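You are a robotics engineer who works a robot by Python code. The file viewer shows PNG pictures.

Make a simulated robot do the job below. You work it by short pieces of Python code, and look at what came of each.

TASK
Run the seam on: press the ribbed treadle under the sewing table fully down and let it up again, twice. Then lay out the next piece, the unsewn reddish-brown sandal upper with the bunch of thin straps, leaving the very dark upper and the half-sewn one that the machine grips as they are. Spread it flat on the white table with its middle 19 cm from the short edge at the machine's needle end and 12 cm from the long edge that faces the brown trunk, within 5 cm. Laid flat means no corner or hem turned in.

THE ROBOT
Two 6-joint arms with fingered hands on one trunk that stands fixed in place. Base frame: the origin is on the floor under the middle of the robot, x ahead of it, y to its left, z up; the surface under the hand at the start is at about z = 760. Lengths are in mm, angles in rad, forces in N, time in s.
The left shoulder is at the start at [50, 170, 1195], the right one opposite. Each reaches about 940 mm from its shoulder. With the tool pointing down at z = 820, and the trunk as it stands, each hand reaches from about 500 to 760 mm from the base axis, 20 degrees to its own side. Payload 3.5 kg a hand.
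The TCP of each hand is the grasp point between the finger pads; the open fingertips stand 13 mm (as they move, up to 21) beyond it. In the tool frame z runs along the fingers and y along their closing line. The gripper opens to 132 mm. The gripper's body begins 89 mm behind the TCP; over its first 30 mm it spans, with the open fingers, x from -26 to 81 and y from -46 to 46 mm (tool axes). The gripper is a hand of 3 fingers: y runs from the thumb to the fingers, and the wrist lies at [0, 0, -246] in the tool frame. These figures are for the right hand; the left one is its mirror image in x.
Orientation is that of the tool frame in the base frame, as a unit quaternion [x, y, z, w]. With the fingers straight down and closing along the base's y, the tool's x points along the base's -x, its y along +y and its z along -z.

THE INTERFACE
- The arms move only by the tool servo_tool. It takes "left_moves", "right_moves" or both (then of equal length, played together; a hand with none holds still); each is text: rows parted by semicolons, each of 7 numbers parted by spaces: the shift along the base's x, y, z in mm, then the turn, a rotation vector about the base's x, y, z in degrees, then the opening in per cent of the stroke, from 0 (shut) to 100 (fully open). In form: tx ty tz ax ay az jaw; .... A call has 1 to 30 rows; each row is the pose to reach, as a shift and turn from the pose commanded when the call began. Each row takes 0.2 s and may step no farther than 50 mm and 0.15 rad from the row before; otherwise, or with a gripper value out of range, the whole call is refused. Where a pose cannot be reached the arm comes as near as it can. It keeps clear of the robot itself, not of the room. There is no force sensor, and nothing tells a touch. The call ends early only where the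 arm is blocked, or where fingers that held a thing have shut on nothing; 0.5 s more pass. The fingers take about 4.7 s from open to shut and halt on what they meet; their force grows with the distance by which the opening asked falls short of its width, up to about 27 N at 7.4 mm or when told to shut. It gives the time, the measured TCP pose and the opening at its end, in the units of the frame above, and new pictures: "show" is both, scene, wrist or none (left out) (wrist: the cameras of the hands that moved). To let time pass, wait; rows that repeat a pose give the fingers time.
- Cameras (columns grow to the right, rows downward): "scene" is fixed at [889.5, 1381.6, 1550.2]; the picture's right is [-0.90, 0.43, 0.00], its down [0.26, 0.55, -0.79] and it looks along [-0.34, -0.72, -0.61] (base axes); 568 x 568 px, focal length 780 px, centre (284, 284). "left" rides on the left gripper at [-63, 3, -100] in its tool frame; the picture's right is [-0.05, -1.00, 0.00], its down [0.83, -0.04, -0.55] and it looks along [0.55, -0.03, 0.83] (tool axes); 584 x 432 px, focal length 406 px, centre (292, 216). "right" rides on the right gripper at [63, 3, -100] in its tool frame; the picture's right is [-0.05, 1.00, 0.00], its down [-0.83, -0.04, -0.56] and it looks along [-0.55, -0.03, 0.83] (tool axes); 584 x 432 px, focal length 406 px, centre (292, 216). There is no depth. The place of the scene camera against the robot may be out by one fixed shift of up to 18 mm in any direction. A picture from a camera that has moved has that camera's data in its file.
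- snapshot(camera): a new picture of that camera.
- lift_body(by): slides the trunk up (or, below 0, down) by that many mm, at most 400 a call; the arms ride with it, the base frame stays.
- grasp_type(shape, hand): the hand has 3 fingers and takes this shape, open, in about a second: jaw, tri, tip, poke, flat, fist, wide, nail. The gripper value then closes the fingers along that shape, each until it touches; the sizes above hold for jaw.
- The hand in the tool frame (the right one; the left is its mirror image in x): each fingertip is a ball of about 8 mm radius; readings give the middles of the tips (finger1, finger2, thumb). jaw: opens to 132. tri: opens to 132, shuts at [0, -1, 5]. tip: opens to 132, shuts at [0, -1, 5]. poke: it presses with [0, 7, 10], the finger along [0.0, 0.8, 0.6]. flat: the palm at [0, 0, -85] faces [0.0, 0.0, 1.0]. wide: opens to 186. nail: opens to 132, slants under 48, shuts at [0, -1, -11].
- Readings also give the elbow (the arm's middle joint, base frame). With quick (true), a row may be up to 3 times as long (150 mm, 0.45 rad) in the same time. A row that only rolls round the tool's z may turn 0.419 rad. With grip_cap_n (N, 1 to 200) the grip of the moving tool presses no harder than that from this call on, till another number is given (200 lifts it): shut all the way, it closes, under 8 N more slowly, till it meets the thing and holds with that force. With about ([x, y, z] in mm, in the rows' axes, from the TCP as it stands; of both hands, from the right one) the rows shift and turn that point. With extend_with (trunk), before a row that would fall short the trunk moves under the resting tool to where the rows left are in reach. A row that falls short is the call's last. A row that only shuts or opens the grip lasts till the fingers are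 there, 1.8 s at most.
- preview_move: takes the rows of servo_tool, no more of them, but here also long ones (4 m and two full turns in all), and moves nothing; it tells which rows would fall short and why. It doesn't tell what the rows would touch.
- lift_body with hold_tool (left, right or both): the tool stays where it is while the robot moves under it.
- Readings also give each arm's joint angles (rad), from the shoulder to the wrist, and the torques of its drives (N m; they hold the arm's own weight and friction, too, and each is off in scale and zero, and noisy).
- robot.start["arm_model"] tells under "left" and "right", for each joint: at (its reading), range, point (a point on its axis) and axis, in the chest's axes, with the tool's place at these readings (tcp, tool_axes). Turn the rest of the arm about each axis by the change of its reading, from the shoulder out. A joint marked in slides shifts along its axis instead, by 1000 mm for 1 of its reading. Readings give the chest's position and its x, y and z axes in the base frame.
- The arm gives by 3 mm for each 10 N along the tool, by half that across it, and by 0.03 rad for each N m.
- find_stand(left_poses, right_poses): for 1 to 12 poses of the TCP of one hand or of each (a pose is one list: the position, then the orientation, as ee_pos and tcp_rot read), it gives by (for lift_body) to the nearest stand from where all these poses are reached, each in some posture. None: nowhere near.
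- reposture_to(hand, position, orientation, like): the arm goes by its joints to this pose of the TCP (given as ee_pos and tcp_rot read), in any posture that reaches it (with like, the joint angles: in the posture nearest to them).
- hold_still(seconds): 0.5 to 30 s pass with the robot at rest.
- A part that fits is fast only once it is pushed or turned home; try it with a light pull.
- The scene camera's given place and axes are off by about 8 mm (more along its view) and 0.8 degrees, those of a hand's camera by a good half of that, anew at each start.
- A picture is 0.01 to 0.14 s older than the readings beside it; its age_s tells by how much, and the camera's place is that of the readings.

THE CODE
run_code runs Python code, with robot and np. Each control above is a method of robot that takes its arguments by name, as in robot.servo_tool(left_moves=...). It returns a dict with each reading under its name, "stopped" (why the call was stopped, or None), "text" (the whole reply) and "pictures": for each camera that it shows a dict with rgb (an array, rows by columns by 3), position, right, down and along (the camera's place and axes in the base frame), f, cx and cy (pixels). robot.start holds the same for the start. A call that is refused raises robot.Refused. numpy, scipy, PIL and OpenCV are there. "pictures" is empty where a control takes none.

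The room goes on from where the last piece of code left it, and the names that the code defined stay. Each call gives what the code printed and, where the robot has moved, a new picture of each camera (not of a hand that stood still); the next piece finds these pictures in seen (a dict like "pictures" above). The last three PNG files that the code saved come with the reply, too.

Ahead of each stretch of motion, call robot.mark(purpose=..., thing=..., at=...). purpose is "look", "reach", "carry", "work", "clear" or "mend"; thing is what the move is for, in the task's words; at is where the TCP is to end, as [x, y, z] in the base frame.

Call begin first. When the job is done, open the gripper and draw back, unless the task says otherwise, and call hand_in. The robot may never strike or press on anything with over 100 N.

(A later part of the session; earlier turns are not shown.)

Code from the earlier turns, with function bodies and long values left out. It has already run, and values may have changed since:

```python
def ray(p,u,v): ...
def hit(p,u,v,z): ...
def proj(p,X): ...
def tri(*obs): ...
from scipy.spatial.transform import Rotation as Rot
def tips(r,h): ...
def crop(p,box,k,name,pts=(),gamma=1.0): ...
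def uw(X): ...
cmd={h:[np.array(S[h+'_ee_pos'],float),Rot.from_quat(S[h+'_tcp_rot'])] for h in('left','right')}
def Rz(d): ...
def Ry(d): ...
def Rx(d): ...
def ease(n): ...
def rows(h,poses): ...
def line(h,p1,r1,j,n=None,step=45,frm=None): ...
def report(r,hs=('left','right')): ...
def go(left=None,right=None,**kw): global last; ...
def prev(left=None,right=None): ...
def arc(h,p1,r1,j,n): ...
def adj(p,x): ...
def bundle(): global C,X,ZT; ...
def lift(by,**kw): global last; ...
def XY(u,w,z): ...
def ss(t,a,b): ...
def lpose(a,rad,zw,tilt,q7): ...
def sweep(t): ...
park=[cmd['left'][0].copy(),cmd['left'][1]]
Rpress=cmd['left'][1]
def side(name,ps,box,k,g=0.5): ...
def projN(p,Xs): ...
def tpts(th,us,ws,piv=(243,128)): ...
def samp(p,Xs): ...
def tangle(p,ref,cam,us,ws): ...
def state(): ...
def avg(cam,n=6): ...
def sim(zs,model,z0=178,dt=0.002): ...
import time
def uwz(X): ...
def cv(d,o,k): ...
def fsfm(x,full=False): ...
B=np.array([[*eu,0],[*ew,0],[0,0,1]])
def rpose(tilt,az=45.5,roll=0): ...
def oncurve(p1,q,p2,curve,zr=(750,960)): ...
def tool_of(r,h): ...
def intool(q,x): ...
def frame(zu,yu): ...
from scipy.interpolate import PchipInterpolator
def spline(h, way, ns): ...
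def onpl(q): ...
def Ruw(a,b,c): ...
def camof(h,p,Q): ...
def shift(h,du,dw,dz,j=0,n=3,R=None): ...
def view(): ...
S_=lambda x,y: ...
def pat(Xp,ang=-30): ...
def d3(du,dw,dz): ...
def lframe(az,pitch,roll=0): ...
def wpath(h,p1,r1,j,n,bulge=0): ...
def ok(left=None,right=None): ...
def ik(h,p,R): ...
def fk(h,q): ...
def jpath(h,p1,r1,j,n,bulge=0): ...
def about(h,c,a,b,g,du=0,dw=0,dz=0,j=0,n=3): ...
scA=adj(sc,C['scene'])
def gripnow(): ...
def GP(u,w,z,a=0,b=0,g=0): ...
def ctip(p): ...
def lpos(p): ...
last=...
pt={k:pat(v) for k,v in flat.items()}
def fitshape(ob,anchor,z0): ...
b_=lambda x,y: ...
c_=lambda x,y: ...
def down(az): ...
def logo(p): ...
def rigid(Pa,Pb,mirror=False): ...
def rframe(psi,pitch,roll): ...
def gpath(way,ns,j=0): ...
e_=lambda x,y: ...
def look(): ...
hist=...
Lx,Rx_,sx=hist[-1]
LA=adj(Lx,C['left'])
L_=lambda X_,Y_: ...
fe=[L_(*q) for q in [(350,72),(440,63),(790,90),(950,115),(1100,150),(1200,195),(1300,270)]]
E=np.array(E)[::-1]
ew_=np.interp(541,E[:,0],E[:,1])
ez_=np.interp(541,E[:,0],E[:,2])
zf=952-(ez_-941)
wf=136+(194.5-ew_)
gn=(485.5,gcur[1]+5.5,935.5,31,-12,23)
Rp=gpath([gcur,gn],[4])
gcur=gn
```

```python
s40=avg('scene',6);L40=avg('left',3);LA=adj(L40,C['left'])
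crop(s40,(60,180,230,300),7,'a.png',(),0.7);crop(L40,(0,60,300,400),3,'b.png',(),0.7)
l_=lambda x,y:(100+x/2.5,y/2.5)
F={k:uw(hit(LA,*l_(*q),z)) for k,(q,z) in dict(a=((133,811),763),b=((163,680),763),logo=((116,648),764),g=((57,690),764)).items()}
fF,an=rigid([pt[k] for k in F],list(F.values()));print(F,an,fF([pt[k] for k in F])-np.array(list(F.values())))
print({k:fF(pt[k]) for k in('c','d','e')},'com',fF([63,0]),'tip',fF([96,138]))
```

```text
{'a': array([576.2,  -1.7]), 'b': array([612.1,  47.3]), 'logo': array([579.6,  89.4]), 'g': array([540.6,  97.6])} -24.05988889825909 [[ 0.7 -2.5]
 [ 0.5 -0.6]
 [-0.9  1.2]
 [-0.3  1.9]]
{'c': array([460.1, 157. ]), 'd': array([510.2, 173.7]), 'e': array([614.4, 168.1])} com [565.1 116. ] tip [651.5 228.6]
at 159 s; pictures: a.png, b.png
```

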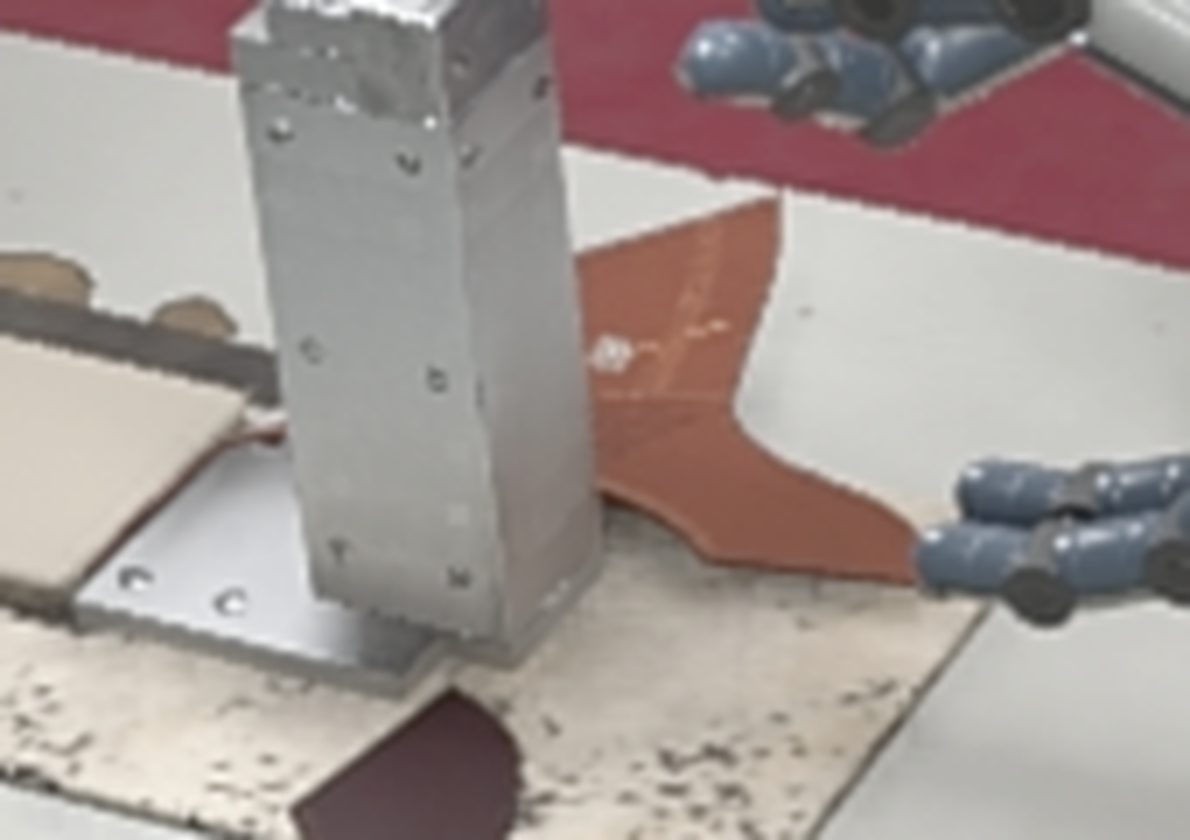

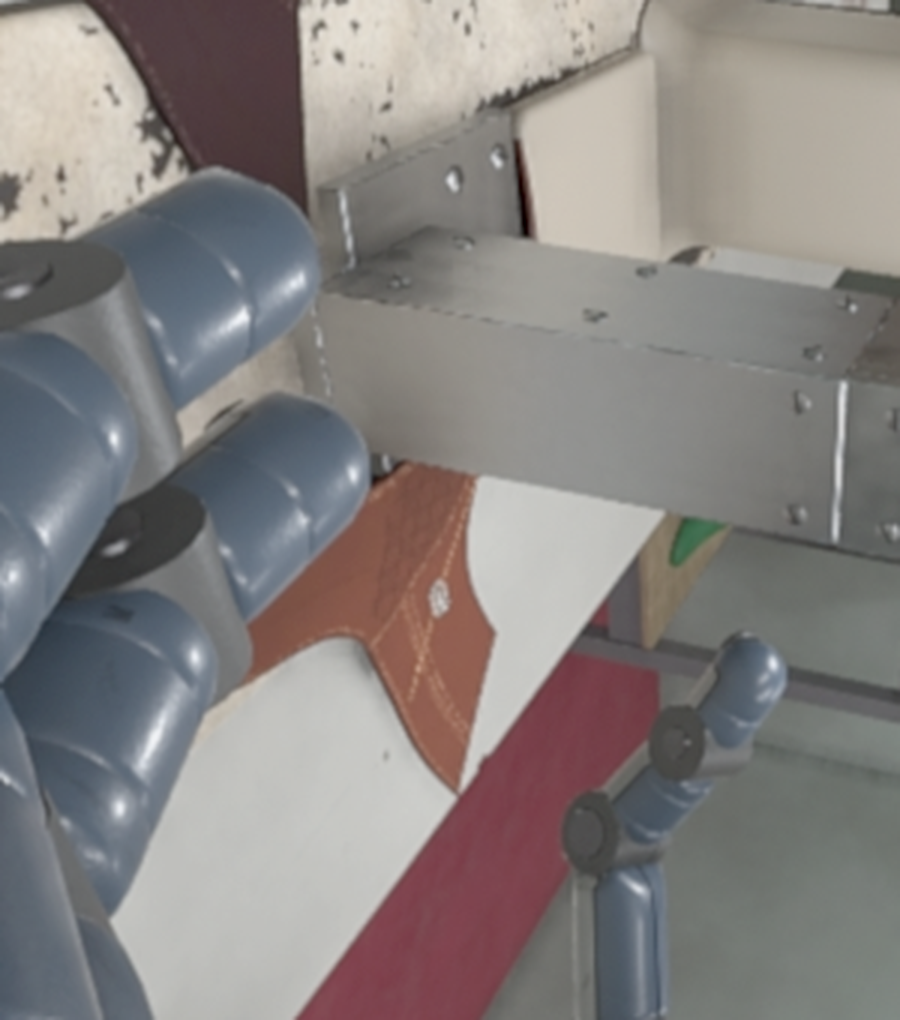

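```python
import inspect
from PIL import Image
ps={}
for c in ['scene','left','right']:
    r=robot.snapshot(camera=c); ps[c]=r['pictures'][c]
    Image.fromarray(ps[c]['rgb']).resize((ps[c]['rgb'].shape[1]*2,ps[c]['rgb'].shape[0]*2),Image.LANCZOS).save(f'/tmp/n_{c}.png')
print(r['text'])
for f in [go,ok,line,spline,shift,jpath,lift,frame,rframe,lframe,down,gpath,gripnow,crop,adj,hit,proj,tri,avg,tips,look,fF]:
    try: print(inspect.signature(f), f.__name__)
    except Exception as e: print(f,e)
print(cmd)
```

```text
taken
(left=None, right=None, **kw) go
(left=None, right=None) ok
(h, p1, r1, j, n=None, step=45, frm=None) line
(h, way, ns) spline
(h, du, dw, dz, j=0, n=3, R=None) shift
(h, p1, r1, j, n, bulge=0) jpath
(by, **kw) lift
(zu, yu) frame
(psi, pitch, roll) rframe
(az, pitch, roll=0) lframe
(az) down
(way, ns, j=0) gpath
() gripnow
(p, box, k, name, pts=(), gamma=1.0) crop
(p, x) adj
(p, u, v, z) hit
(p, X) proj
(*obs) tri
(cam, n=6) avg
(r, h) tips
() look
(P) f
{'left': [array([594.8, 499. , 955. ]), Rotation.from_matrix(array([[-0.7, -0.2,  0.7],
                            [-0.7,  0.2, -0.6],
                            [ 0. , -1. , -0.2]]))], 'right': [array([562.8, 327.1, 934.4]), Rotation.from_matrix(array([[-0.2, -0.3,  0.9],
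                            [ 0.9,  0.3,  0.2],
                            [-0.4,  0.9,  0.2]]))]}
at 159 s; pictures: n_scene.png, n_left.png, n_right.png
```

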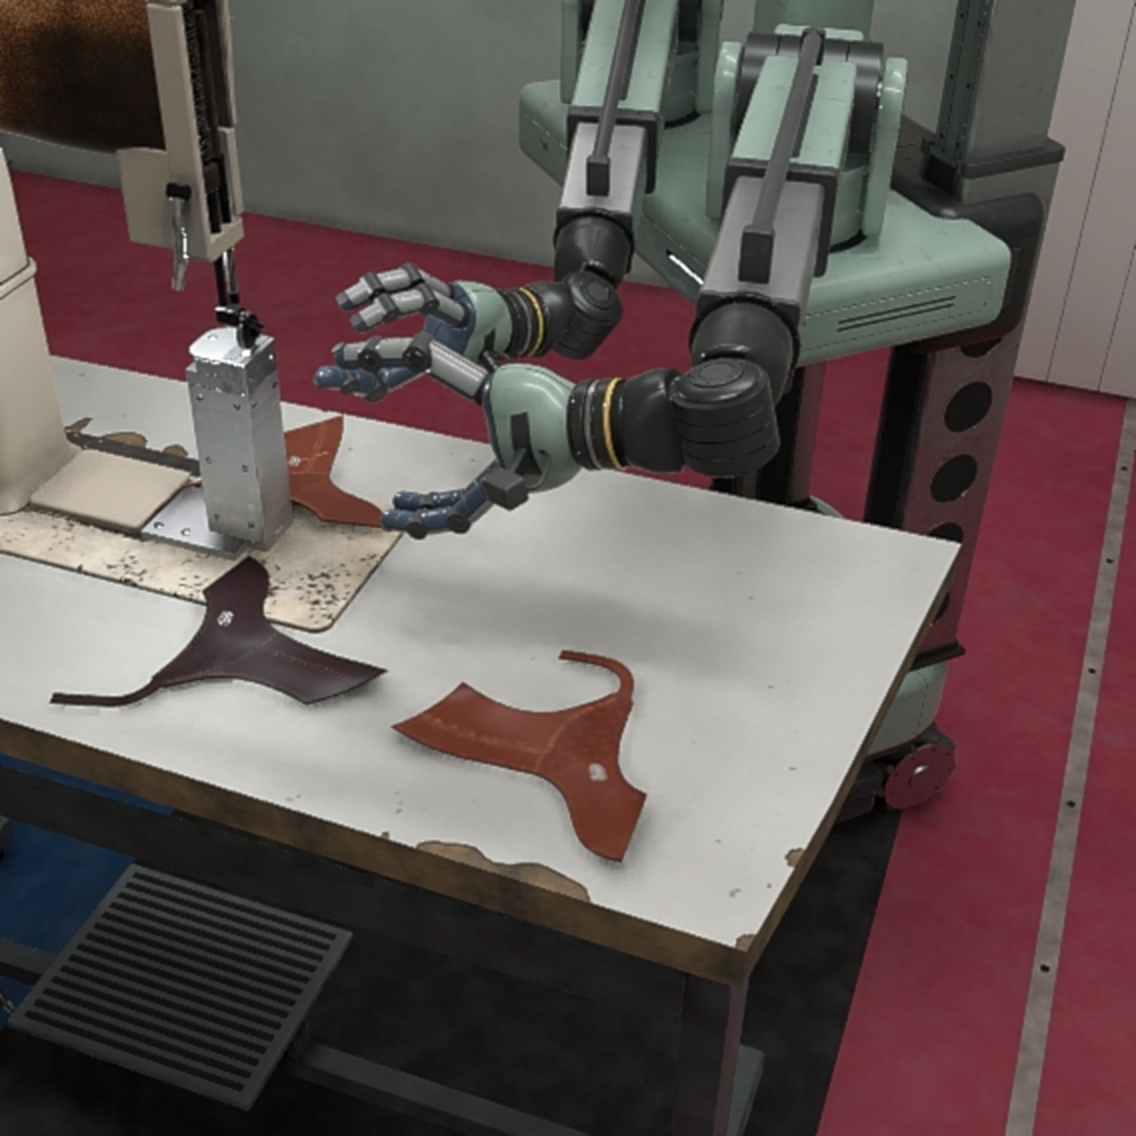

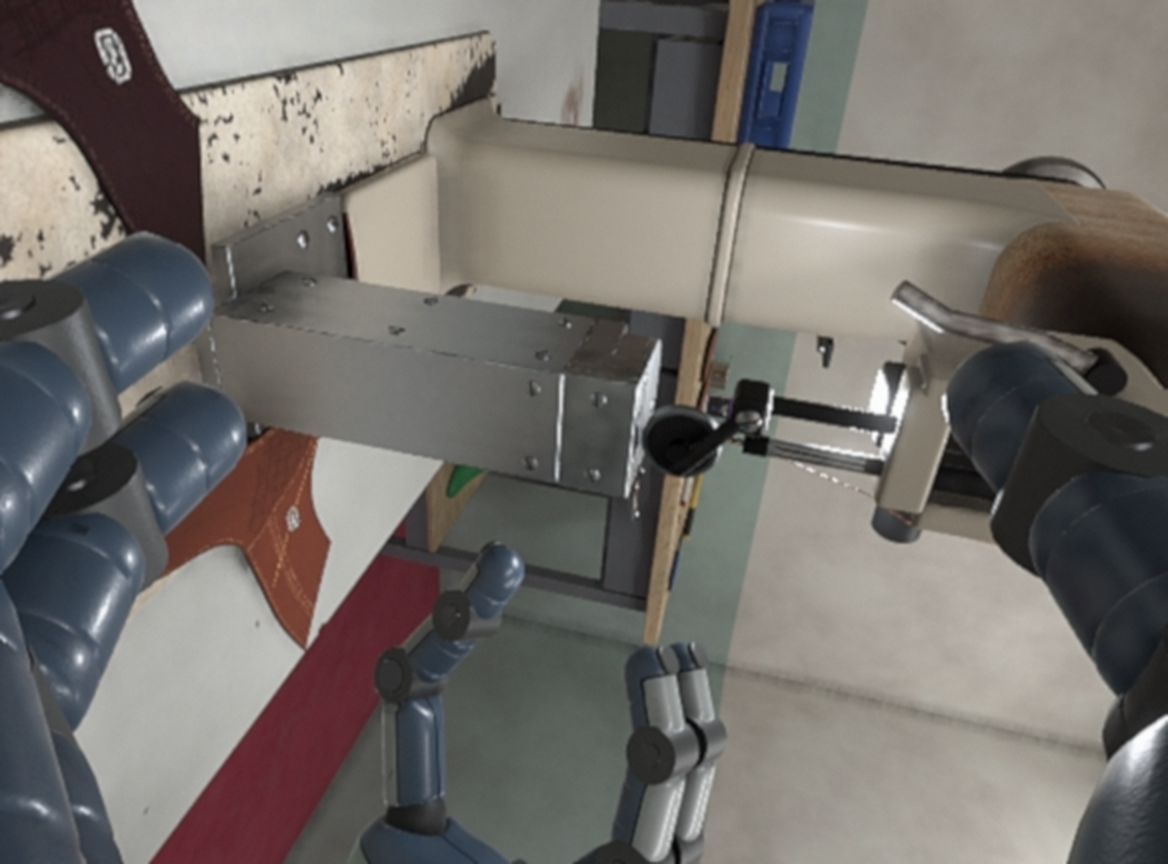

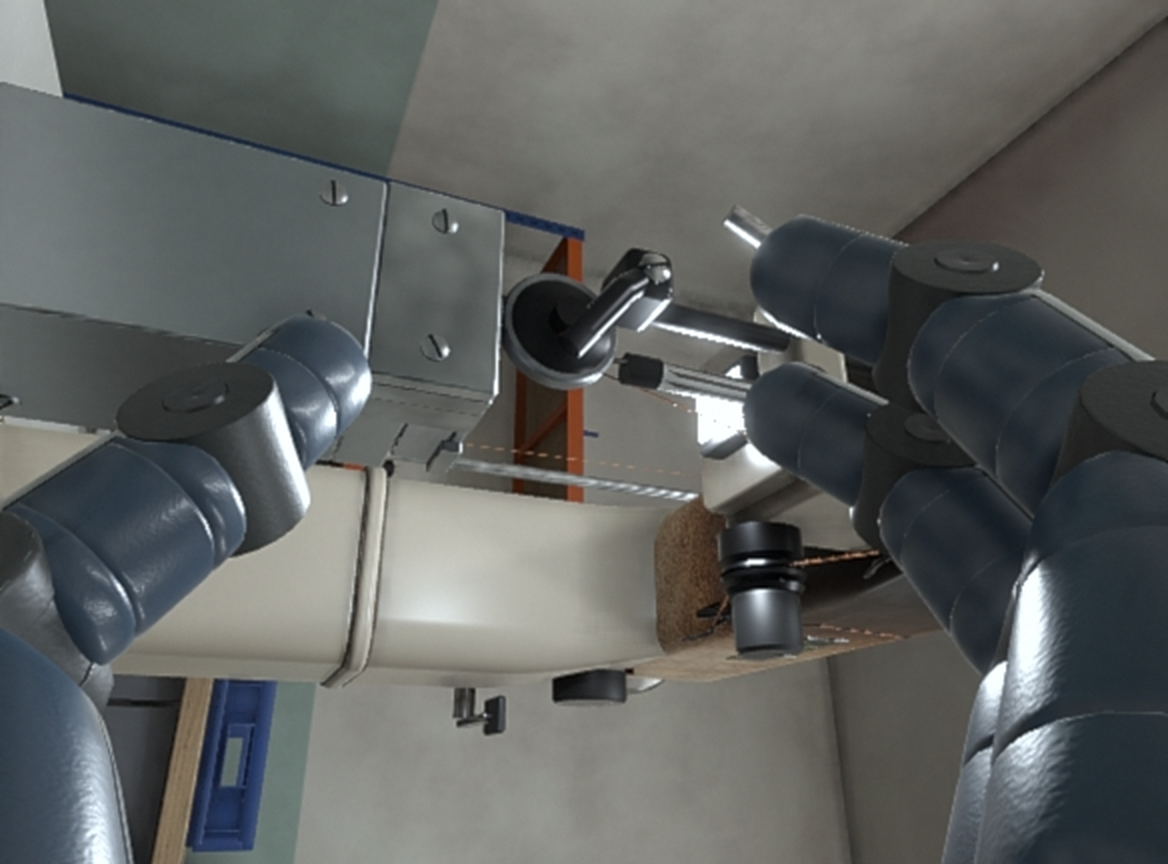

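```python
names=[k for k in globals().keys() if not k.startswith('_')]
print(len(names)); print([k for k in names if callable(globals()[k])])
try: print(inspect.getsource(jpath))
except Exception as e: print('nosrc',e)
print(last['text'])
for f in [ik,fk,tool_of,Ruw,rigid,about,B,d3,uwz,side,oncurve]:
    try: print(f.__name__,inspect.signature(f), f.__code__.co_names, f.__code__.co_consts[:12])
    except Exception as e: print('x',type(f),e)
print('park',park[0],park[1].as_matrix())
print('Rpress',Rpress.as_matrix())
print(tips(last,'left'),tips(last,'right'))
```

```text
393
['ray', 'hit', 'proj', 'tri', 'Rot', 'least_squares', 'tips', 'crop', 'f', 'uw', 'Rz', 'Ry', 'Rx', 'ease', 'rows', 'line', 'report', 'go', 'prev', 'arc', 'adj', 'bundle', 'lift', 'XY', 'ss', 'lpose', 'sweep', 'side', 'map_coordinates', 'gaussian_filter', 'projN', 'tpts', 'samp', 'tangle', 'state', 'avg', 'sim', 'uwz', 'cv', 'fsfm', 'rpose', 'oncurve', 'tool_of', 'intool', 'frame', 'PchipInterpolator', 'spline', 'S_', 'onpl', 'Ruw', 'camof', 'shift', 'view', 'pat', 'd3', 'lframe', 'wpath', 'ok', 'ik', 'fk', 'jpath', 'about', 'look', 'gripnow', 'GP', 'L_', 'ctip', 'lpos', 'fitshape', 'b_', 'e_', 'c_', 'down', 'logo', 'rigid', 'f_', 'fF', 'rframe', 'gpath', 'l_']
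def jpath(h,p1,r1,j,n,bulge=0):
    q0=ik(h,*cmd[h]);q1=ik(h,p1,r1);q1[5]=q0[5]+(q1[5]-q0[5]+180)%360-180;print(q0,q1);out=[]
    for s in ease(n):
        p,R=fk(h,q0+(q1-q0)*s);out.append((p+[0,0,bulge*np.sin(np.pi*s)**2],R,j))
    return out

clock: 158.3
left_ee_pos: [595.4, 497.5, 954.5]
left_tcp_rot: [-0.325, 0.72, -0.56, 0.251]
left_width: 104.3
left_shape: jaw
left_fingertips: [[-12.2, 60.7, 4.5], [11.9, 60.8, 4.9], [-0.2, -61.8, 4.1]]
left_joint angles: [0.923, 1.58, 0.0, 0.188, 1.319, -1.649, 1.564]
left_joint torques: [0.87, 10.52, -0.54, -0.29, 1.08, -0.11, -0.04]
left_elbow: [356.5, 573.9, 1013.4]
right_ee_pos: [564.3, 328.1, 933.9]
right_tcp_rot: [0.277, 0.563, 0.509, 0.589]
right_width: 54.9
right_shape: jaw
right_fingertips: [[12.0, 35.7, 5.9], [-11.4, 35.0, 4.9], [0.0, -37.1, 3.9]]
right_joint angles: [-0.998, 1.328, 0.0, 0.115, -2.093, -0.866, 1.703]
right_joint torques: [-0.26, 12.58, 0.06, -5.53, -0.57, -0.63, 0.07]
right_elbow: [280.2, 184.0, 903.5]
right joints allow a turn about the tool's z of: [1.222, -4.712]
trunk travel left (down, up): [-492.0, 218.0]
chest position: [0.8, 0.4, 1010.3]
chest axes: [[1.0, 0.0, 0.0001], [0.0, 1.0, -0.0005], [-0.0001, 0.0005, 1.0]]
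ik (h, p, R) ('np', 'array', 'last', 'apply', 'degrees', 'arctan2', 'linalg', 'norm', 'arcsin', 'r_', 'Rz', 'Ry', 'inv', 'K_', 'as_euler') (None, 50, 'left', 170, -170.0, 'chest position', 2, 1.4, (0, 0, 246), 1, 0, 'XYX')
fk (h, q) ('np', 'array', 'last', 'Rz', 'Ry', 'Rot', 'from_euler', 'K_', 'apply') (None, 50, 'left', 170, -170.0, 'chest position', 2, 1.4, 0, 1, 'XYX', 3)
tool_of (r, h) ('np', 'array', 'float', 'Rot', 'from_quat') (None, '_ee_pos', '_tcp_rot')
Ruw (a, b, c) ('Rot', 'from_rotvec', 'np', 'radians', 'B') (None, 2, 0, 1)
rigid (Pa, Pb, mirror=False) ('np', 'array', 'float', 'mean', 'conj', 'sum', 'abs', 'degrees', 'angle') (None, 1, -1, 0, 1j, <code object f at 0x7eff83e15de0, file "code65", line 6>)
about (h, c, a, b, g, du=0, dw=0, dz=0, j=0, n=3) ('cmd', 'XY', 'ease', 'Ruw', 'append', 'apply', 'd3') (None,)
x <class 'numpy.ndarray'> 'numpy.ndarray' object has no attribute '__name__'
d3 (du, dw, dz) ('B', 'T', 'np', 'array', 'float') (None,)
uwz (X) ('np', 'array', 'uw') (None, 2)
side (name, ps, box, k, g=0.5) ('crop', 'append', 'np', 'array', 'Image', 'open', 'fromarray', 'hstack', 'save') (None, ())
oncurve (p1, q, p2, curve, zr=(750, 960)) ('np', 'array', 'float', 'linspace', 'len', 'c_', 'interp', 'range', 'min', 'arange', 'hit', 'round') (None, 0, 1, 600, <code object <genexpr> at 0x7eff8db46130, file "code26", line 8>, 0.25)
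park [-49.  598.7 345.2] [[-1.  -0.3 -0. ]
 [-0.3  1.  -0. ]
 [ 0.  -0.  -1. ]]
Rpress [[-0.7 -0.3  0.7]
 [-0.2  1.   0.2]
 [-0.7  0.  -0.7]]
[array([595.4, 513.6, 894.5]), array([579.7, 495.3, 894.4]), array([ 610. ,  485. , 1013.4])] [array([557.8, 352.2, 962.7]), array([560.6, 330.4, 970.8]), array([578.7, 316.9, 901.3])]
at 159 s; pictures: none, as the robot has not moved
```

```python
import linecache
ks=[k for k in linecache.cache if k.startswith('code')]
ks.sort(key=lambda s:int(s[4:]))
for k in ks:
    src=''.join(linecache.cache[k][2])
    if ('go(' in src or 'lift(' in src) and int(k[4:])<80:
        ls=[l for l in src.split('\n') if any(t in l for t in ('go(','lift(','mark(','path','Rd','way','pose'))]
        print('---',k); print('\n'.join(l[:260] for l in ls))
```

```text
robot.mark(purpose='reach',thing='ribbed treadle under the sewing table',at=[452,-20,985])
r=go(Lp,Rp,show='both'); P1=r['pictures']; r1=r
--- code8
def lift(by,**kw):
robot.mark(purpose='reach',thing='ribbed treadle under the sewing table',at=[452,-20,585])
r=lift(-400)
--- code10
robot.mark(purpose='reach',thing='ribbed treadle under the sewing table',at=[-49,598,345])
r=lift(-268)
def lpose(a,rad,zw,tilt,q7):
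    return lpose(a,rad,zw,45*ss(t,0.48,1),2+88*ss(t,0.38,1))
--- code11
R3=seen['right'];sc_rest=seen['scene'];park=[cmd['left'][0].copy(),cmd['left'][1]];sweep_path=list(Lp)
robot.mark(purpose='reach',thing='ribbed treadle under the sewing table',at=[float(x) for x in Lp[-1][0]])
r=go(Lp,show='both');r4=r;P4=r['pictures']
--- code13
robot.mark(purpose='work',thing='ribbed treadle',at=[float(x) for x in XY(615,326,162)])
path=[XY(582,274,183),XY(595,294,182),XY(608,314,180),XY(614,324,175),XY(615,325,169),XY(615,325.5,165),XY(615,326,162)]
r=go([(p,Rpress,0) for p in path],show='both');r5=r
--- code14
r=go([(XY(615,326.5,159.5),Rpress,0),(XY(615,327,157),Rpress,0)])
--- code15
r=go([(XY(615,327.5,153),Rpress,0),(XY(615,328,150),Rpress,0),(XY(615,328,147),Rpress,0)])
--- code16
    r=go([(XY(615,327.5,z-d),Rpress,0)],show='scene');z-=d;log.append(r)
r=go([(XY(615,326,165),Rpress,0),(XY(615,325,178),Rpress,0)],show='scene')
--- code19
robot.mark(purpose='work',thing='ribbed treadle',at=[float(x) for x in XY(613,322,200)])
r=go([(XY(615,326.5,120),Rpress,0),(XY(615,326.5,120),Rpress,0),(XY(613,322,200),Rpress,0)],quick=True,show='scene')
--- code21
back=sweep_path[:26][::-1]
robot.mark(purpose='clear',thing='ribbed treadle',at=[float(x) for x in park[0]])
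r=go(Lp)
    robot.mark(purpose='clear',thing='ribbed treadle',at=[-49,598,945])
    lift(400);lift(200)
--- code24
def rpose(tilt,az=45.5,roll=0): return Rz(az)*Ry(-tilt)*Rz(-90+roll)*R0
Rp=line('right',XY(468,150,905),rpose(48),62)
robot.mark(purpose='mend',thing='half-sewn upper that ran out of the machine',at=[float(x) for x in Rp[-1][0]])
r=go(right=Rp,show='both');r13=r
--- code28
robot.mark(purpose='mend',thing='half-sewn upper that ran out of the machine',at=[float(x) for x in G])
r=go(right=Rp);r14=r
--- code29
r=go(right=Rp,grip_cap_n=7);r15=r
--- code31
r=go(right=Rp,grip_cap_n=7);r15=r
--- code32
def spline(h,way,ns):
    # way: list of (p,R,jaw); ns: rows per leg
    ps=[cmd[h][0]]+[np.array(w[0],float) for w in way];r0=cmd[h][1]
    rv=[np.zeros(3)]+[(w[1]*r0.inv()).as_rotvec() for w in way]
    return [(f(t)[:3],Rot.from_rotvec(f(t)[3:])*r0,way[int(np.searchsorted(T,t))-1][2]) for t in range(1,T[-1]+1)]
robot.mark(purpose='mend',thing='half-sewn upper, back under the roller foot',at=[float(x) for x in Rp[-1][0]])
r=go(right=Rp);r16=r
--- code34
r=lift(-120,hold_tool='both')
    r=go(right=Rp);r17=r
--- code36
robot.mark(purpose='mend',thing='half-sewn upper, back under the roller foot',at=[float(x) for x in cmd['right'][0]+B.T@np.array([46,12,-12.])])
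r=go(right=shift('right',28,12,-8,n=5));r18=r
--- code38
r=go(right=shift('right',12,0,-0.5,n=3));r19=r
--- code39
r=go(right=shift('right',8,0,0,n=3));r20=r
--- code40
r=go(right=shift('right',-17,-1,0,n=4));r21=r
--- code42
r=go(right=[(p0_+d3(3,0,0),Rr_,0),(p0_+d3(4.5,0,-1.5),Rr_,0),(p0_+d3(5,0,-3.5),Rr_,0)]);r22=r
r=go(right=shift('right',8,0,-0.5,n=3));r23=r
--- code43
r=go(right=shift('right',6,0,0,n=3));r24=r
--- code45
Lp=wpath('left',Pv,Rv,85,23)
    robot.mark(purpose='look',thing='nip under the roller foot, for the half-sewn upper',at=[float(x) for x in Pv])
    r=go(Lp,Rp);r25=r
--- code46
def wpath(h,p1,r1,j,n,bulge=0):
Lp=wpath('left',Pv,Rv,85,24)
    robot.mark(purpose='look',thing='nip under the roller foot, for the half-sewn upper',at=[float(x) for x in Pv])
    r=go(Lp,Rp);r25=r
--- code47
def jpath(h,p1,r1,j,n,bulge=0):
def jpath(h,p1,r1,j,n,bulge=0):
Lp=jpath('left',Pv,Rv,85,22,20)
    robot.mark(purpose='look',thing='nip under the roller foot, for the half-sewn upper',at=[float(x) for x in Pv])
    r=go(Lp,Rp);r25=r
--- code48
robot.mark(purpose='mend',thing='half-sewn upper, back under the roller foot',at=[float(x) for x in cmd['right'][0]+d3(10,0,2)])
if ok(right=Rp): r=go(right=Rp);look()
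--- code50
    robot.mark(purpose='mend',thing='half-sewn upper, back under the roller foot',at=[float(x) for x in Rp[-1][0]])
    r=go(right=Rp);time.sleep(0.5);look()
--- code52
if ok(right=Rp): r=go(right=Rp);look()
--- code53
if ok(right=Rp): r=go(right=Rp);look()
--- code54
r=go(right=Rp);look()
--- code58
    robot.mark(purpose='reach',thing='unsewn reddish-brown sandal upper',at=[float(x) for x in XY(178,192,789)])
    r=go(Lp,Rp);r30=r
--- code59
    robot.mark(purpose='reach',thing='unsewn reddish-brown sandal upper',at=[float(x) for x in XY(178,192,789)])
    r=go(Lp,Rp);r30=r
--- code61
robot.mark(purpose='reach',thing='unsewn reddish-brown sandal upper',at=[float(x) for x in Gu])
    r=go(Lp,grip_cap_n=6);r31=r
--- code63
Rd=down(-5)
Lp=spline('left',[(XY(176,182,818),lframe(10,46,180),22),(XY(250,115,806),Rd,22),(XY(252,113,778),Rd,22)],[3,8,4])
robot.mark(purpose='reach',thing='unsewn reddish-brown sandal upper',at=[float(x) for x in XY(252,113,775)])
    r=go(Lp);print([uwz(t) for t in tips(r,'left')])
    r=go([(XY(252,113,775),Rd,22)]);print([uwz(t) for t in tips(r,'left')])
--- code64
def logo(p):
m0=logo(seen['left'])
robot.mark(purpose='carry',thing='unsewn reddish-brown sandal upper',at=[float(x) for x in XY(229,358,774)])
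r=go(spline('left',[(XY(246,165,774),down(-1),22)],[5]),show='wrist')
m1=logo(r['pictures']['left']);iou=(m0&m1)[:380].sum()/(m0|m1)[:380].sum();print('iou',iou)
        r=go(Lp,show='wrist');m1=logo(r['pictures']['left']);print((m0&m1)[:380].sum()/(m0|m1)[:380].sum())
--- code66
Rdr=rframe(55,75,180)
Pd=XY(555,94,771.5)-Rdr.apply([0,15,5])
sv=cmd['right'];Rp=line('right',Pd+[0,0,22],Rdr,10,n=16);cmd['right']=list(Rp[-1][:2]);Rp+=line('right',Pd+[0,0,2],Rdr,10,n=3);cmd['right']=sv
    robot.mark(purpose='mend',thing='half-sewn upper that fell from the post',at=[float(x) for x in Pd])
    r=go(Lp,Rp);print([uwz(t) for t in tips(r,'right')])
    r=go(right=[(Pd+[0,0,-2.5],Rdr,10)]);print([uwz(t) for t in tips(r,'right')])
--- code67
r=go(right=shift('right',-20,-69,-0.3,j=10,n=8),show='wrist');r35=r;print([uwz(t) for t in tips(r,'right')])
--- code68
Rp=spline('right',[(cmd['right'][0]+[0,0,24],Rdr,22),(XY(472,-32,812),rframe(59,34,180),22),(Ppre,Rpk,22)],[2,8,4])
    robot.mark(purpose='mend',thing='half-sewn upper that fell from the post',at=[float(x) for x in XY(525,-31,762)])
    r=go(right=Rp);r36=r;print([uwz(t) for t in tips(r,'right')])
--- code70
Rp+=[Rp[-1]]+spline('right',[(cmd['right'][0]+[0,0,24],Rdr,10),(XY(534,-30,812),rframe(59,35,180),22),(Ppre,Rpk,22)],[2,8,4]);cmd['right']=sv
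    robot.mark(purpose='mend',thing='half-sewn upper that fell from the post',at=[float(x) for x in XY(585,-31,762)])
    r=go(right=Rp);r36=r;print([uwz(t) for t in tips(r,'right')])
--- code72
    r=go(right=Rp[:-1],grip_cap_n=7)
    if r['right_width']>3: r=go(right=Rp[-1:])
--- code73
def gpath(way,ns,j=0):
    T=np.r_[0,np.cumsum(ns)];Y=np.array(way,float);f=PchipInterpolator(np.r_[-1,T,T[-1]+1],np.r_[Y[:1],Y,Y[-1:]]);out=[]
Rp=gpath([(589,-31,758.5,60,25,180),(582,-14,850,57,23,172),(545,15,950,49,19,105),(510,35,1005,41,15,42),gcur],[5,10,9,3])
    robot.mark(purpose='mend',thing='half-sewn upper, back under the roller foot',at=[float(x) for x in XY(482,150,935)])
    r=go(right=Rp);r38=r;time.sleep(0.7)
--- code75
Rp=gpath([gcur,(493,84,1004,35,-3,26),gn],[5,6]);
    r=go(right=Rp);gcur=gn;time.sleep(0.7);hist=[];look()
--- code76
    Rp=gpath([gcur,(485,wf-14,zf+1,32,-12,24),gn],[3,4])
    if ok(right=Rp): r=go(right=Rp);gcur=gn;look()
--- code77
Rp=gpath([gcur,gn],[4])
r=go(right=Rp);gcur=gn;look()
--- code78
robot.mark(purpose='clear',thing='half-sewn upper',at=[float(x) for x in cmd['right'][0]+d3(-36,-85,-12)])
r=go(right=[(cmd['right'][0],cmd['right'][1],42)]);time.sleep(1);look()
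at 159 s; pictures: none, as the robot has not moved
```

```python
np.set_printoptions(precision=1,suppress=True)
Tp,Fp,Pp=np.array([26,16.]),np.array([66,20.]),np.array([90,-36.])
tT,tF=np.array([0,-19.6,4.5]),np.array([-12,18.4,5.5])
def pmap(Puw,th):
    c,s=np.cos(np.radians(th)),np.sin(np.radians(th));M=np.array([[c,-s],[s,c]])
    return lambda q:(np.array(q,float)-Pp)@M.T+Puw
def dragpose(f,lean,zT,zF):
    T,F=XY(*f(Tp),zT),XY(*f(Fp),zF)
    a=(F-T)/np.linalg.norm(F-T);dn=np.array([0,0,-1.]);dn-=a*(dn@a);dn/=np.linalg.norm(dn)
    at=(tF-tT)/np.linalg.norm(tF-tT);dt=np.array([0,0,1.]);dt-=at*(dt@at);dt/=np.linalg.norm(dt)
    R=Rot.from_rotvec(a*np.radians(lean))*Rot.from_matrix(np.c_[a,dn,np.cross(a,dn)]@np.c_[at,dt,np.cross(at,dt)].T)
    return (T+F)/2-R.apply((tT+tF)/2),R
P0=fF(Pp);print(P0,fF(Tp),fF(Fp),pmap(P0,-24)(Tp))
ph,Rh=dragpose(fF,25,815,815)
print('hover',uwz(ph),'wrist',uwz(ph-Rh.apply([0,0,246])),'cam',uwz(ph+Rh.apply([-81,0,-100])),ik('left',ph,Rh))
pe,Re=dragpose(pmap([620,-30],6),5,768.5,768.5)
print('end',uwz(pe),'wrist',uwz(pe-Re.apply([0,0,246])),'cam',uwz(pe+Re.apply([-81,0,-100])),ik('left',pe,Re))
print('now',ik('left',*cmd['left']),ik('right',*cmd['right']))
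print('park',ik('left',park[0]+[0,0,479],park[1]))
for h in('left','right'): print(h,[ (np.round(j['range'],2).tolist()) for j in (robot.start['arm_model'][h]['joints'] if isinstance(robot.start['arm_model'][h],dict) and 'joints' in robot.start['arm_model'][h] else [])] or robot.start['arm_model'][h]['range'])
```

```text
[575.   72.1] [537.8 145.7] [576. 133.] [537.7 145.6]
hover [556.5 142.8 822. ] wrist [ 517.9   46.1 1044.9] cam [541.8  29.2 880.5] [  6.8   4.4 466.3   7.5  70.5 141.4]
end [568.   24.2 774. ] wrist [ 566.3    1.9 1018.9] cam [606.8 -55.3 867.4] [ -1.3   1.2 465.5   3.5  87.4 104. ]
now [ 53.1   0.5 609.4 -76.   94.6   0.6] [  57.4  -13.6  533.8 -119.1   49.6 -173.2]
park [103.    7.9 444.2   0.   97.9  88. ]
left [[-1.8675, 1.8675], [0.66323, 2.40855], [0.0, 0.0], [0.0, 0.27925], [-2.86234, 2.86234], [-2.00713, 2.00713], [-3.00197, 3.00197]]
right [[-1.8675, 1.8675], [0.66323, 2.40855], [0.0, 0.0], [0.0, 0.27925], [-2.86234, 2.86234], [-2.00713, 2.00713], [-3.00197, 3.00197]]
at 159 s; pictures: none, as the robot has not moved
```

```python
boxes={'post':((534,177,761),(584,224,940)),'presser':((520,180,940),(562,220,1020)),'head':((535,165,1020),(900,235,1250)),'nut':((568,122,1025),(598,170,1055)),'table':((0,-2,720),(1050,478,761))}
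def handpts(h,p,R,j=50):
    s=1 if h=='right' else -1;o=9+0.66*j
    L=[([12,o,5],9),([-12,o,5],9),([0,-o,5],9),([12,25+.5*o,-45],14),([-12,25+.5*o,-45],14),([0,-25-.5*o,-45],14),([0,0,-110],48),([s*66,0,-104],22),([0,0,-170],36),([0,0,-246],58)]
    return [(uwz(p+R.apply(a)),r_) for a,r_ in L]
def clear(h,path):
    out={}
    for n_,(lo,hi) in boxes.items():
        out[n_]=min((round(float(np.linalg.norm(np.maximum(0,np.maximum(np.array(lo)-x,x-np.array(hi))))-r_)),i,k) for i,(p,R,j) in enumerate(path) for k,(x,r_) in enumerate(handpts(h,p,R,j)))
    return out
def mutual(Lp,Rp):
    return min((round(float(np.linalg.norm(x-y)-r1-r2)),i) for i,(a,b) in enumerate(zip(Lp,Rp)) for x,r1 in handpts('left',*a) for y,r2 in handpts('right',*b))
Rpk=rframe(-40,-10,0);Ppre=XY(691,-114,900)
n=24
Lp=jpath('left',ph,Rh,16,n)
Rp=gpath([(485.5,159.5,935.5,31,-12,23),(500,95,930,18,-12,18),(610,-10,912,-18,-11,6),(691,-114,900,-40,-10,0)],[5,10,9],j=70)
for a,b in zip(Lp,Rp): print(uwz(a[0]),uwz(b[0]),ik('right',b[0],b[1]))
print(clear('left',Lp),clear('right',Rp),mutual(Lp,Rp));ok(Lp,Rp)
```

```text
[ 53.1   0.5 609.4 -76.   94.6   0.6] [  6.8   4.4 466.3   7.5  70.5 141.4]
[394.5 295.9 947.9] [483.5 150.  934. ] [  57.1  -13.8  526.6 -120.1   48.8 -171.9]
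[405.3 291.  939.6] [485.9 137.6 933.1] [  56.2  -14.5  508.7 -122.7   46.5 -168.2]
[417.1 285.1 930.2] [489.4 121.2 931.7] [  54.9  -15.3  485.3 -127.1   43.5 -162.4]
[429.6 278.2 919.9] [493.7 104.2 930.3] [  53.1  -16.3  461.5 -133.    40.2 -155.1]
[442.3 270.5 908.7] [498.2  89.9 928.9] [  51.1  -17.3  442.  -139.8   37.4 -147.1]
[455.  261.9 897.1] [504.2  78.3 927.4] [  48.7  -18.1  426.6 -148.    35.  -137.8]
[467.2 252.6 885.1] [512.6  67.3 925.8] [  45.5  -18.9  412.8 -159.    32.9 -125.9]
[478.8 242.8 873.2] [523.   56.7 924. ] [  41.6  -19.7  401.5 -172.8   31.8 -111.2]
[489.3 232.7 861.7] [535.   46.4 922.1] [ 37.2 -20.4 393.6 171.8  32.4 -95.2]
[498.8 222.6 850.8] [547.9  36.2 920.1] [ 32.3 -20.8 389.3 157.   35.  -79.8]
[507.1 212.8 840.8] [561.4  26.2 918.2] [ 27.4 -21.1 388.8 144.3  39.2 -66.6]
[514.3 203.4 832. ] [575.   16.1 916.2] [ 22.5 -21.1 391.5 134.2  44.4 -56.1]
[520.5 194.5 824.7] [588.2   6.  914.3] [ 18.  -21.  396.8 126.5  50.1 -48.1]
[525.8 186.4 818.8] [600.6  -4.4 912.6] [ 13.9 -20.9 403.5 120.6  55.7 -41.9]
[530.3 179.1 814.4] [611.5 -15.1 911. ] [ 10.4 -20.7 410.4 116.2  61.  -37.2]
[534.3 172.6 811.6] [622.4 -27.3 909.3] [  7.  -20.5 417.8 112.5  66.4 -33.3]
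[537.8 166.8 810.1] [634.3 -41.4 907.6] [  3.4 -20.2 426.7 109.1  72.2 -29.7]
[541.1 161.8 809.9] [646.5 -56.4 905.8] [  0.  -19.8 437.  106.   78.  -26.4]
[544.1 157.4 810.7] [658.6 -71.6 904.1] [ -3.1 -19.5 448.2 103.5  83.6 -23.7]
[547.  153.6 812.3] [669.8 -86.  902.5] [ -5.8 -19.1 459.5 101.4  88.7 -21.4]
[549.7 150.2 814.5] [679.6 -98.7 901.1] [ -8.  -18.8 469.9  99.8  93.  -19.5]
[552.2 147.4 817. ] [ 687.4 -108.9  900. ] [ -9.6 -18.5 478.4  98.6  96.3 -18.2]
[554.5 144.9 819.5] [ 692.5 -115.7  899.3] [-10.6 -18.4 484.1  97.8  98.4 -17.4]
[556.5 142.8 822. ] [ 694.3 -118.1  899. ] [-10.9 -18.3 486.2  97.6  99.2 -17.1]
{'post': (-14, 14, 4), 'presser': (-22, 12, 7), 'head': (25, 17, 9), 'nut': (25, 20, 9), 'table': (28, 17, 2)} {'post': (25, 0, 2), 'presser': (49, 0, 1), 'head': (63, 0, 1), 'nut': (85, 3, 1), 'table': (76, 0, 9)} (124, 0)
left hand would fall short: row 21, 22, 23, 24 (row 21: joint 3 at its end (1 is at the shoulder); short by 3.0 mm and 2.618 rad; another posture of the arm reaches the last pose; with extend_with the robot looks for a place from which the rows are in reach)
at 159 s; pictures: scene
```

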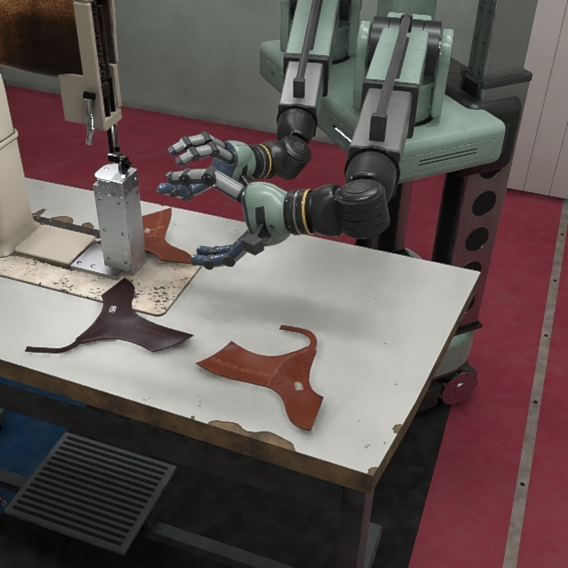

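```python
def rows(h,poses):
    p0,r0=cmd[h];out=[];pv=np.zeros(3)
    for p,r,j in poses:
        v=np.degrees((r*r0.inv()).as_rotvec());nv=np.linalg.norm(v)
        if nv>90:
            v2=v*(1-360/nv)
            if np.linalg.norm(v2-pv)<np.linalg.norm(v-pv): v=v2
        pv=v;out.append(' '.join('%.2f'%x for x in [*(p-p0),*v,j]))
    return '; '.join(out)
def jspline(h,qs,ns,j):
    Q=np.array([ik(h,*cmd[h])]+list(qs),float)
    for k in(3,5): Q[:,k]=np.degrees(np.unwrap(np.radians(Q[:,k])))
    T=np.r_[0,np.cumsum(ns)];f=PchipInterpolator(np.r_[-1,T,T[-1]+1],np.r_[Q[:1],Q,Q[-1:]])
    return [(*fk(h,f(t)),j) for t in range(1,T[-1]+1)]
def steps(h,path):
    P=[tuple(cmd[h])]+[(p,R) for p,R,j in path]
    return round(max(np.linalg.norm(b[0]-a[0]) for a,b in zip(P,P[1:])),1),round(max((b[1]*a[1].inv()).magnitude() for a,b in zip(P,P[1:])),3)
Lp=jspline('left',[(33,4,500,-52,90,40),(15,6,445,-18,80,100),ik('left',ph,Rh)],[9,9,9],16)
Rp=jspline('right',[(46,-17,440,-150,35,-135),(15,-19,440,125,52,-46),ik('right',Ppre,Rpk)],[7,9,11],70)
for a,b in zip(Lp,Rp): print(uwz(a[0]),uwz(b[0]))
print(clear('left',Lp),clear('right',Rp),mutual(Lp,Rp),steps('left',Lp),steps('right',Rp))
def ok(left=None,right=None):
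    a={}
    if left: a['left_moves']=rows('left',left)
    if right: a['right_moves']=rows('right',right)
    t=robot.preview_move(**a)['text'];print('\n'.join(l for l in t.split('\n') if 'row' in l));return 'every row' in t and 'fall short' not in t
print(ok(Lp,Rp))
```

```text
[389.9 296.1 953.8] [484.1 151.8 934.8]
[403.1 285.4 950.3] [488.2 143.7 935.7]
[422.  269.  944.8] [494.  132.  936.6]
[443.7 248.2 937.8] [501.  118.6 936.9]
[465.6 224.5 929.4] [509.3 105.5 936.5]
[485.9 199.7 920.3] [518.9  95.3 936.4]
[503.2 175.8 910.8] [530.2  90.8 938.2]
[516.7 154.8 901.5] [543.2  89.3 943.4]
[526.5 138.8 892.7] [556.8  86.6 950.4]
[533.7 126.1 884. ] [569.4  82.7 956.4]
[539.6 114.2 875. ] [580.4  77.6 959.1]
[544.1 103.6 866.2] [589.9  71.4 956.8]
[547.1  94.8 857.8] [599.   63.9 949.7]
[549.   88.  850.3] [608.6  55.1 939.2]
[549.9  83.4 843.8] [619.2  45.1 928.5]
[550.2  81.2 838.4] [630.7  34.6 921.5]
[550.1  81.5 834.1] [641.9  23.6 918.4]
[549.9  84.2 830.7] [651.8  11.2 916.3]
[549.7  89.3 827.7] [660.2  -2.9 914.4]
[549.8  96.5 824.9] [667.3 -18.7 912.3]
[550.1 105.  822.7] [673.2 -35.8 910. ]
[550.9 114.  821.4] [678.2 -53.8 907.5]
[552.1 122.8 820.8] [682.4 -71.6 905. ]
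[553.5 130.7 820.9] [685.9 -88.  902.9]
[555.  137.1 821.4] [ 688.5 -101.5  901.3]
[556.1 141.3 821.8] [ 690.2 -110.6  900.3]
[556.5 142.8 822. ] [ 690.8 -114.   900. ]
{'post': (5, 7, 1), 'presser': (2, 9, 7), 'head': (19, 10, 7), 'nut': (33, 26, 9), 'table': (40, 21, 2)} {'post': (24, 0, 2), 'presser': (47, 0, 1), 'head': (60, 1, 1), 'nut': (44, 8, 1), 'table': (75, 0, 9)} (24, 8) (np.float64(33.4), 0.178) (np.float64(18.8), 0.084)
left hand would fall short: row 23, 24, 25, 26, 27 (row 23: the arm would meet the other arm; short by 9.0 mm and 0.14 rad; another posture of the arm reaches the last pose; with extend_with the robot looks for a place from which the rows are in reach)
right hand would fall short: row 10, 11, 12, 13, 14, 15, 16, 17, 18, 19, 20, 21, 22, 23, 24, 25, 26, 27 (row 10: joint 4 at its end (1 is at the shoulder); short by 16.0 mm and 0.087 rad; another posture of the arm reaches the last pose; with extend_with the robot looks for a place from which the rows are in reach)
False
at 159 s; pictures: scene
```

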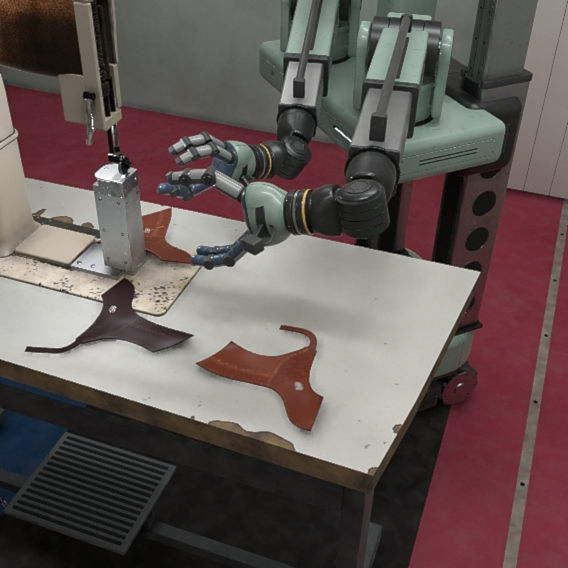

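```python
from scipy.optimize import minimize
def jcurve(h,qs,ts=None,m=120,q0=None):
    Q=np.array([ik(h,*cmd[h]) if q0 is None else q0]+list(qs),float)
    T=np.arange(len(Q)) if ts is None else np.r_[0,np.cumsum(ts)]
    f=PchipInterpolator(T,Q);return f,T[-1]
def retime(h,f,Tm,n,j,rs=0.14,ps=40):
    t=np.linspace(0,Tm,150);P=[fk(h,f(x)) for x in t]
    d=np.r_[0,np.cumsum([np.hypot(np.linalg.norm(b[0]-a[0])/ps*0.5,(b[1]*a[1].inv()).magnitude()/rs) for a,b in zip(P,P[1:])])]
    wv=np.ones(n);wv[0]=wv[-1]=0.45;wv[1]=wv[-2]=0.85;s=np.cumsum(wv)/wv.sum()
    return [(*fk(h,f(x)),j) for x in np.interp(s*d[-1],d,t)]
def flip(q): q=np.array(q,float);q[3]-=180;q[4]*=-1;q[5]-=180;return q
qe=ik('left',ph,Rh)
Lp=retime('left',*jcurve('left',[(38,4,490,-52,94,42),(19,6,440,-20,84,98),qe]),30,16)
Rp=retime('right',*jcurve('right',[(45,-10,440,-110,18,-179),(13,-12,440,-94,-45,-190),flip(ik('right',Ppre,Rpk))],[1,2,1.8]),22,70);Rp+=[Rp[-1]]*8
for a,b in zip(Lp,Rp): print(uwz(a[0]),uwz(b[0]))
print(clear('left',Lp),clear('right',Rp),mutual(Lp,Rp),steps('left',Lp),steps('right',Rp))
print(ok(Lp,Rp))
```

```text
[393.4 288.4 952.4] [490.1 150.3 934.4]
[408.2 267.5 946.9] [503.4 139.6 934.6]
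[423.7 244.1 939.8] [517.2 125.7 933.9]
[437.2 222.1 932.3] [529.  113.7 930.3]
[449.  201.7 924.3] [539.  108.1 922. ]
[459.1 182.9 916.1] [549.  110.  909.1]
[467.8 165.7 907.8] [561.1 109.9 896.5]
[475.2 150.2 899.5] [575.  106.7 885.3]
[481.5 136.5 891.3] [590.1 100.  876. ]
[487.1 124.7 883.4] [605.   90.  869.4]
[492.2 114.6 875.9] [618.8  76.9 865.9]
[496.7 106.  868.8] [630.1  61.6 865.5]
[500.7  98.7 862.2] [638.1  44.9 867.9]
[504.3  92.7 856.1] [643.4  27.8 872.1]
[507.4  87.9 850.4] [648.8  10.6 876.5]
[510.2  84.2 845.3] [654.7  -7.  880.8]
[512.7  81.7 840.6] [661.  -25.3 885. ]
[515.   80.4 836.4] [667.7 -44.3 889. ]
[517.1  80.4 832.6] [674.7 -64.3 892.8]
[519.1  82.  829.1] [681.8 -85.2 896.2]
[521.1  84.8 826.1] [ 687.8 -103.8  898.8]
[523.4  88.4 823.6] [ 690.8 -114.   900. ]
[526.   92.8 821.7] [ 690.8 -114.   900. ]
[529.   98.  820.4] [ 690.8 -114.   900. ]
[532.6 104.2 819.6] [ 690.8 -114.   900. ]
[536.8 111.3 819.4] [ 690.8 -114.   900. ]
[541.7 119.5 819.7] [ 690.8 -114.   900. ]
[547.5 128.8 820.5] [ 690.8 -114.   900. ]
[553.2 137.7 821.4] [ 690.8 -114.   900. ]
[556.5 142.8 822. ] [ 690.8 -114.   900. ]
{'post': (13, 29, 0), 'presser': (34, 29, 6), 'head': (52, 11, 7), 'nut': (33, 29, 9), 'table': (39, 23, 2)} {'post': (22, 0, 2), 'presser': (37, 1, 1), 'head': (44, 2, 1), 'nut': (50, 4, 1), 'table': (41, 11, 2)} (48, 6) (np.float64(28.9), 0.125) (np.float64(22.4), 0.08)
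every row is in reach
True
at 159 s; pictures: scene
```

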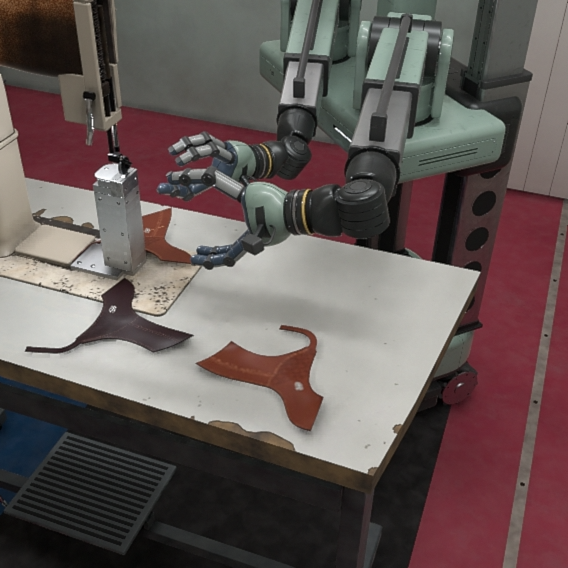

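```python
pc,Rc=dragpose(fF,25,771.5,771.3);ph=pc-Rc.apply([0,0,45]);qe=ik('left',ph,Rc)
Lp=retime('left',*jcurve('left',[(38,4,490,-52,94,42),(19,6,440,-20,84,98),qe]),28,16);Rp=Rp[:28]
Lchk=[(p,R,max(16,84-4.2*i)) for i,(p,R,j) in enumerate(Lp)]
cl=clear('left',Lchk);mu=mutual(Lchk,Rp);print(cl,mu,steps('left',Lp))
if min(v[0] for v in cl.values())>15 and mu[0]>20 and ok(Lp,Rp):
    robot.mark(purpose='mend',thing='half-sewn upper that fell from the post',at=[float(x) for x in pc])
    r=go(Lp,Rp)
    if not r['stopped'] and np.linalg.norm(np.array(r['right_ee_pos'])-cmd['right'][0])<6 and np.linalg.norm(np.array(r['left_ee_pos'])-cmd['left'][0])<6:
        r=lift(-150,hold_tool='left');print([uwz(t) for t in tips(r,'left')],[uwz(t) for t in tips(r,'right')])
```

```text
{'post': (31, 27, 0), 'presser': (34, 4, 2), 'head': (52, 11, 7), 'nut': (51, 27, 9), 'table': (38, 22, 2)} (24, 5) (np.float64(30.8), 0.134)
every row is in reach
t 164.7 stopped None chest [0.9, -0.1, 1010.3]
left [589.4, 257.1, 818.1] err [-0.3 -1.7 -1.1] rot err [-0.6 -0.2 -0.3] w 21.8 
   q [0.105, 1.642, 0.0, 0.028, -0.133, -1.225, -0.885] tau [1.04, 7.9, -0.55, 1.27, 0.01, 0.27, -0.03] 
   tips [[-11.3, 18.6, 5.0], [12.2, 19.3, 5.8], [-0.6, -20.1, 4.1]]
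right [523.8, -10.0, 899.1] err [ 1.   0.7 -0.9] rot err [ 0.1 -0.1 -0.1] w 90.5 
   q [0.18, 1.25, 0.0, 0.068, -1.433, 1.719, 1.265] tau [-0.17, 10.58, 0.09, -6.77, 0.93, 0.16, 0.05] 
   tips [[11.8, 54.0, 4.6], [-11.5, 54.3, 4.9], [-0.1, -54.7, 4.0]]
t 167.8 stopped None chest [0.5, -0.1, 857.9]
left [589.3, 257.1, 818.4] err [-0.4 -1.7 -0.8] rot err [-0.4 -0.1 -0.2] w 21.8 
   q [0.105, 1.963, 0.0, 0.063, -0.124, -1.543, -0.927] tau [0.85, 7.87, -0.43, 11.15, -0.05, 0.26, 0.0] 
   tips [[-11.3, 18.6, 5.0], [12.2, 19.3, 5.8], [-0.6, -20.1, 4.1]]
right [524.9, -11.8, 749.6] err [ 2.1 -1.1  2. ] rot err [ 0.1 -0.1 -0.1] w 90.5 
   q [0.178, 1.255, 0.0, 0.066, -1.433, 1.717, 1.272] tau [-0.25, 10.04, 0.23, -6.61, 0.88, 0.18, 0.03] 
   tips [[11.8, 54.0, 4.6], [-11.5, 54.3, 4.9], [-0.1, -54.7, 4.0]]
[array([569.8, 114.1, 812.2]), array([570.4, 136. , 820.9]), array([531.4, 125.7, 811.4])] [array([ 687.3, -124.7,  803.5]), array([ 705. , -109.6,  803.9]), array([ 684.6, -102.8,  696.5])]
at 168 s; pictures: scene, right, left
```

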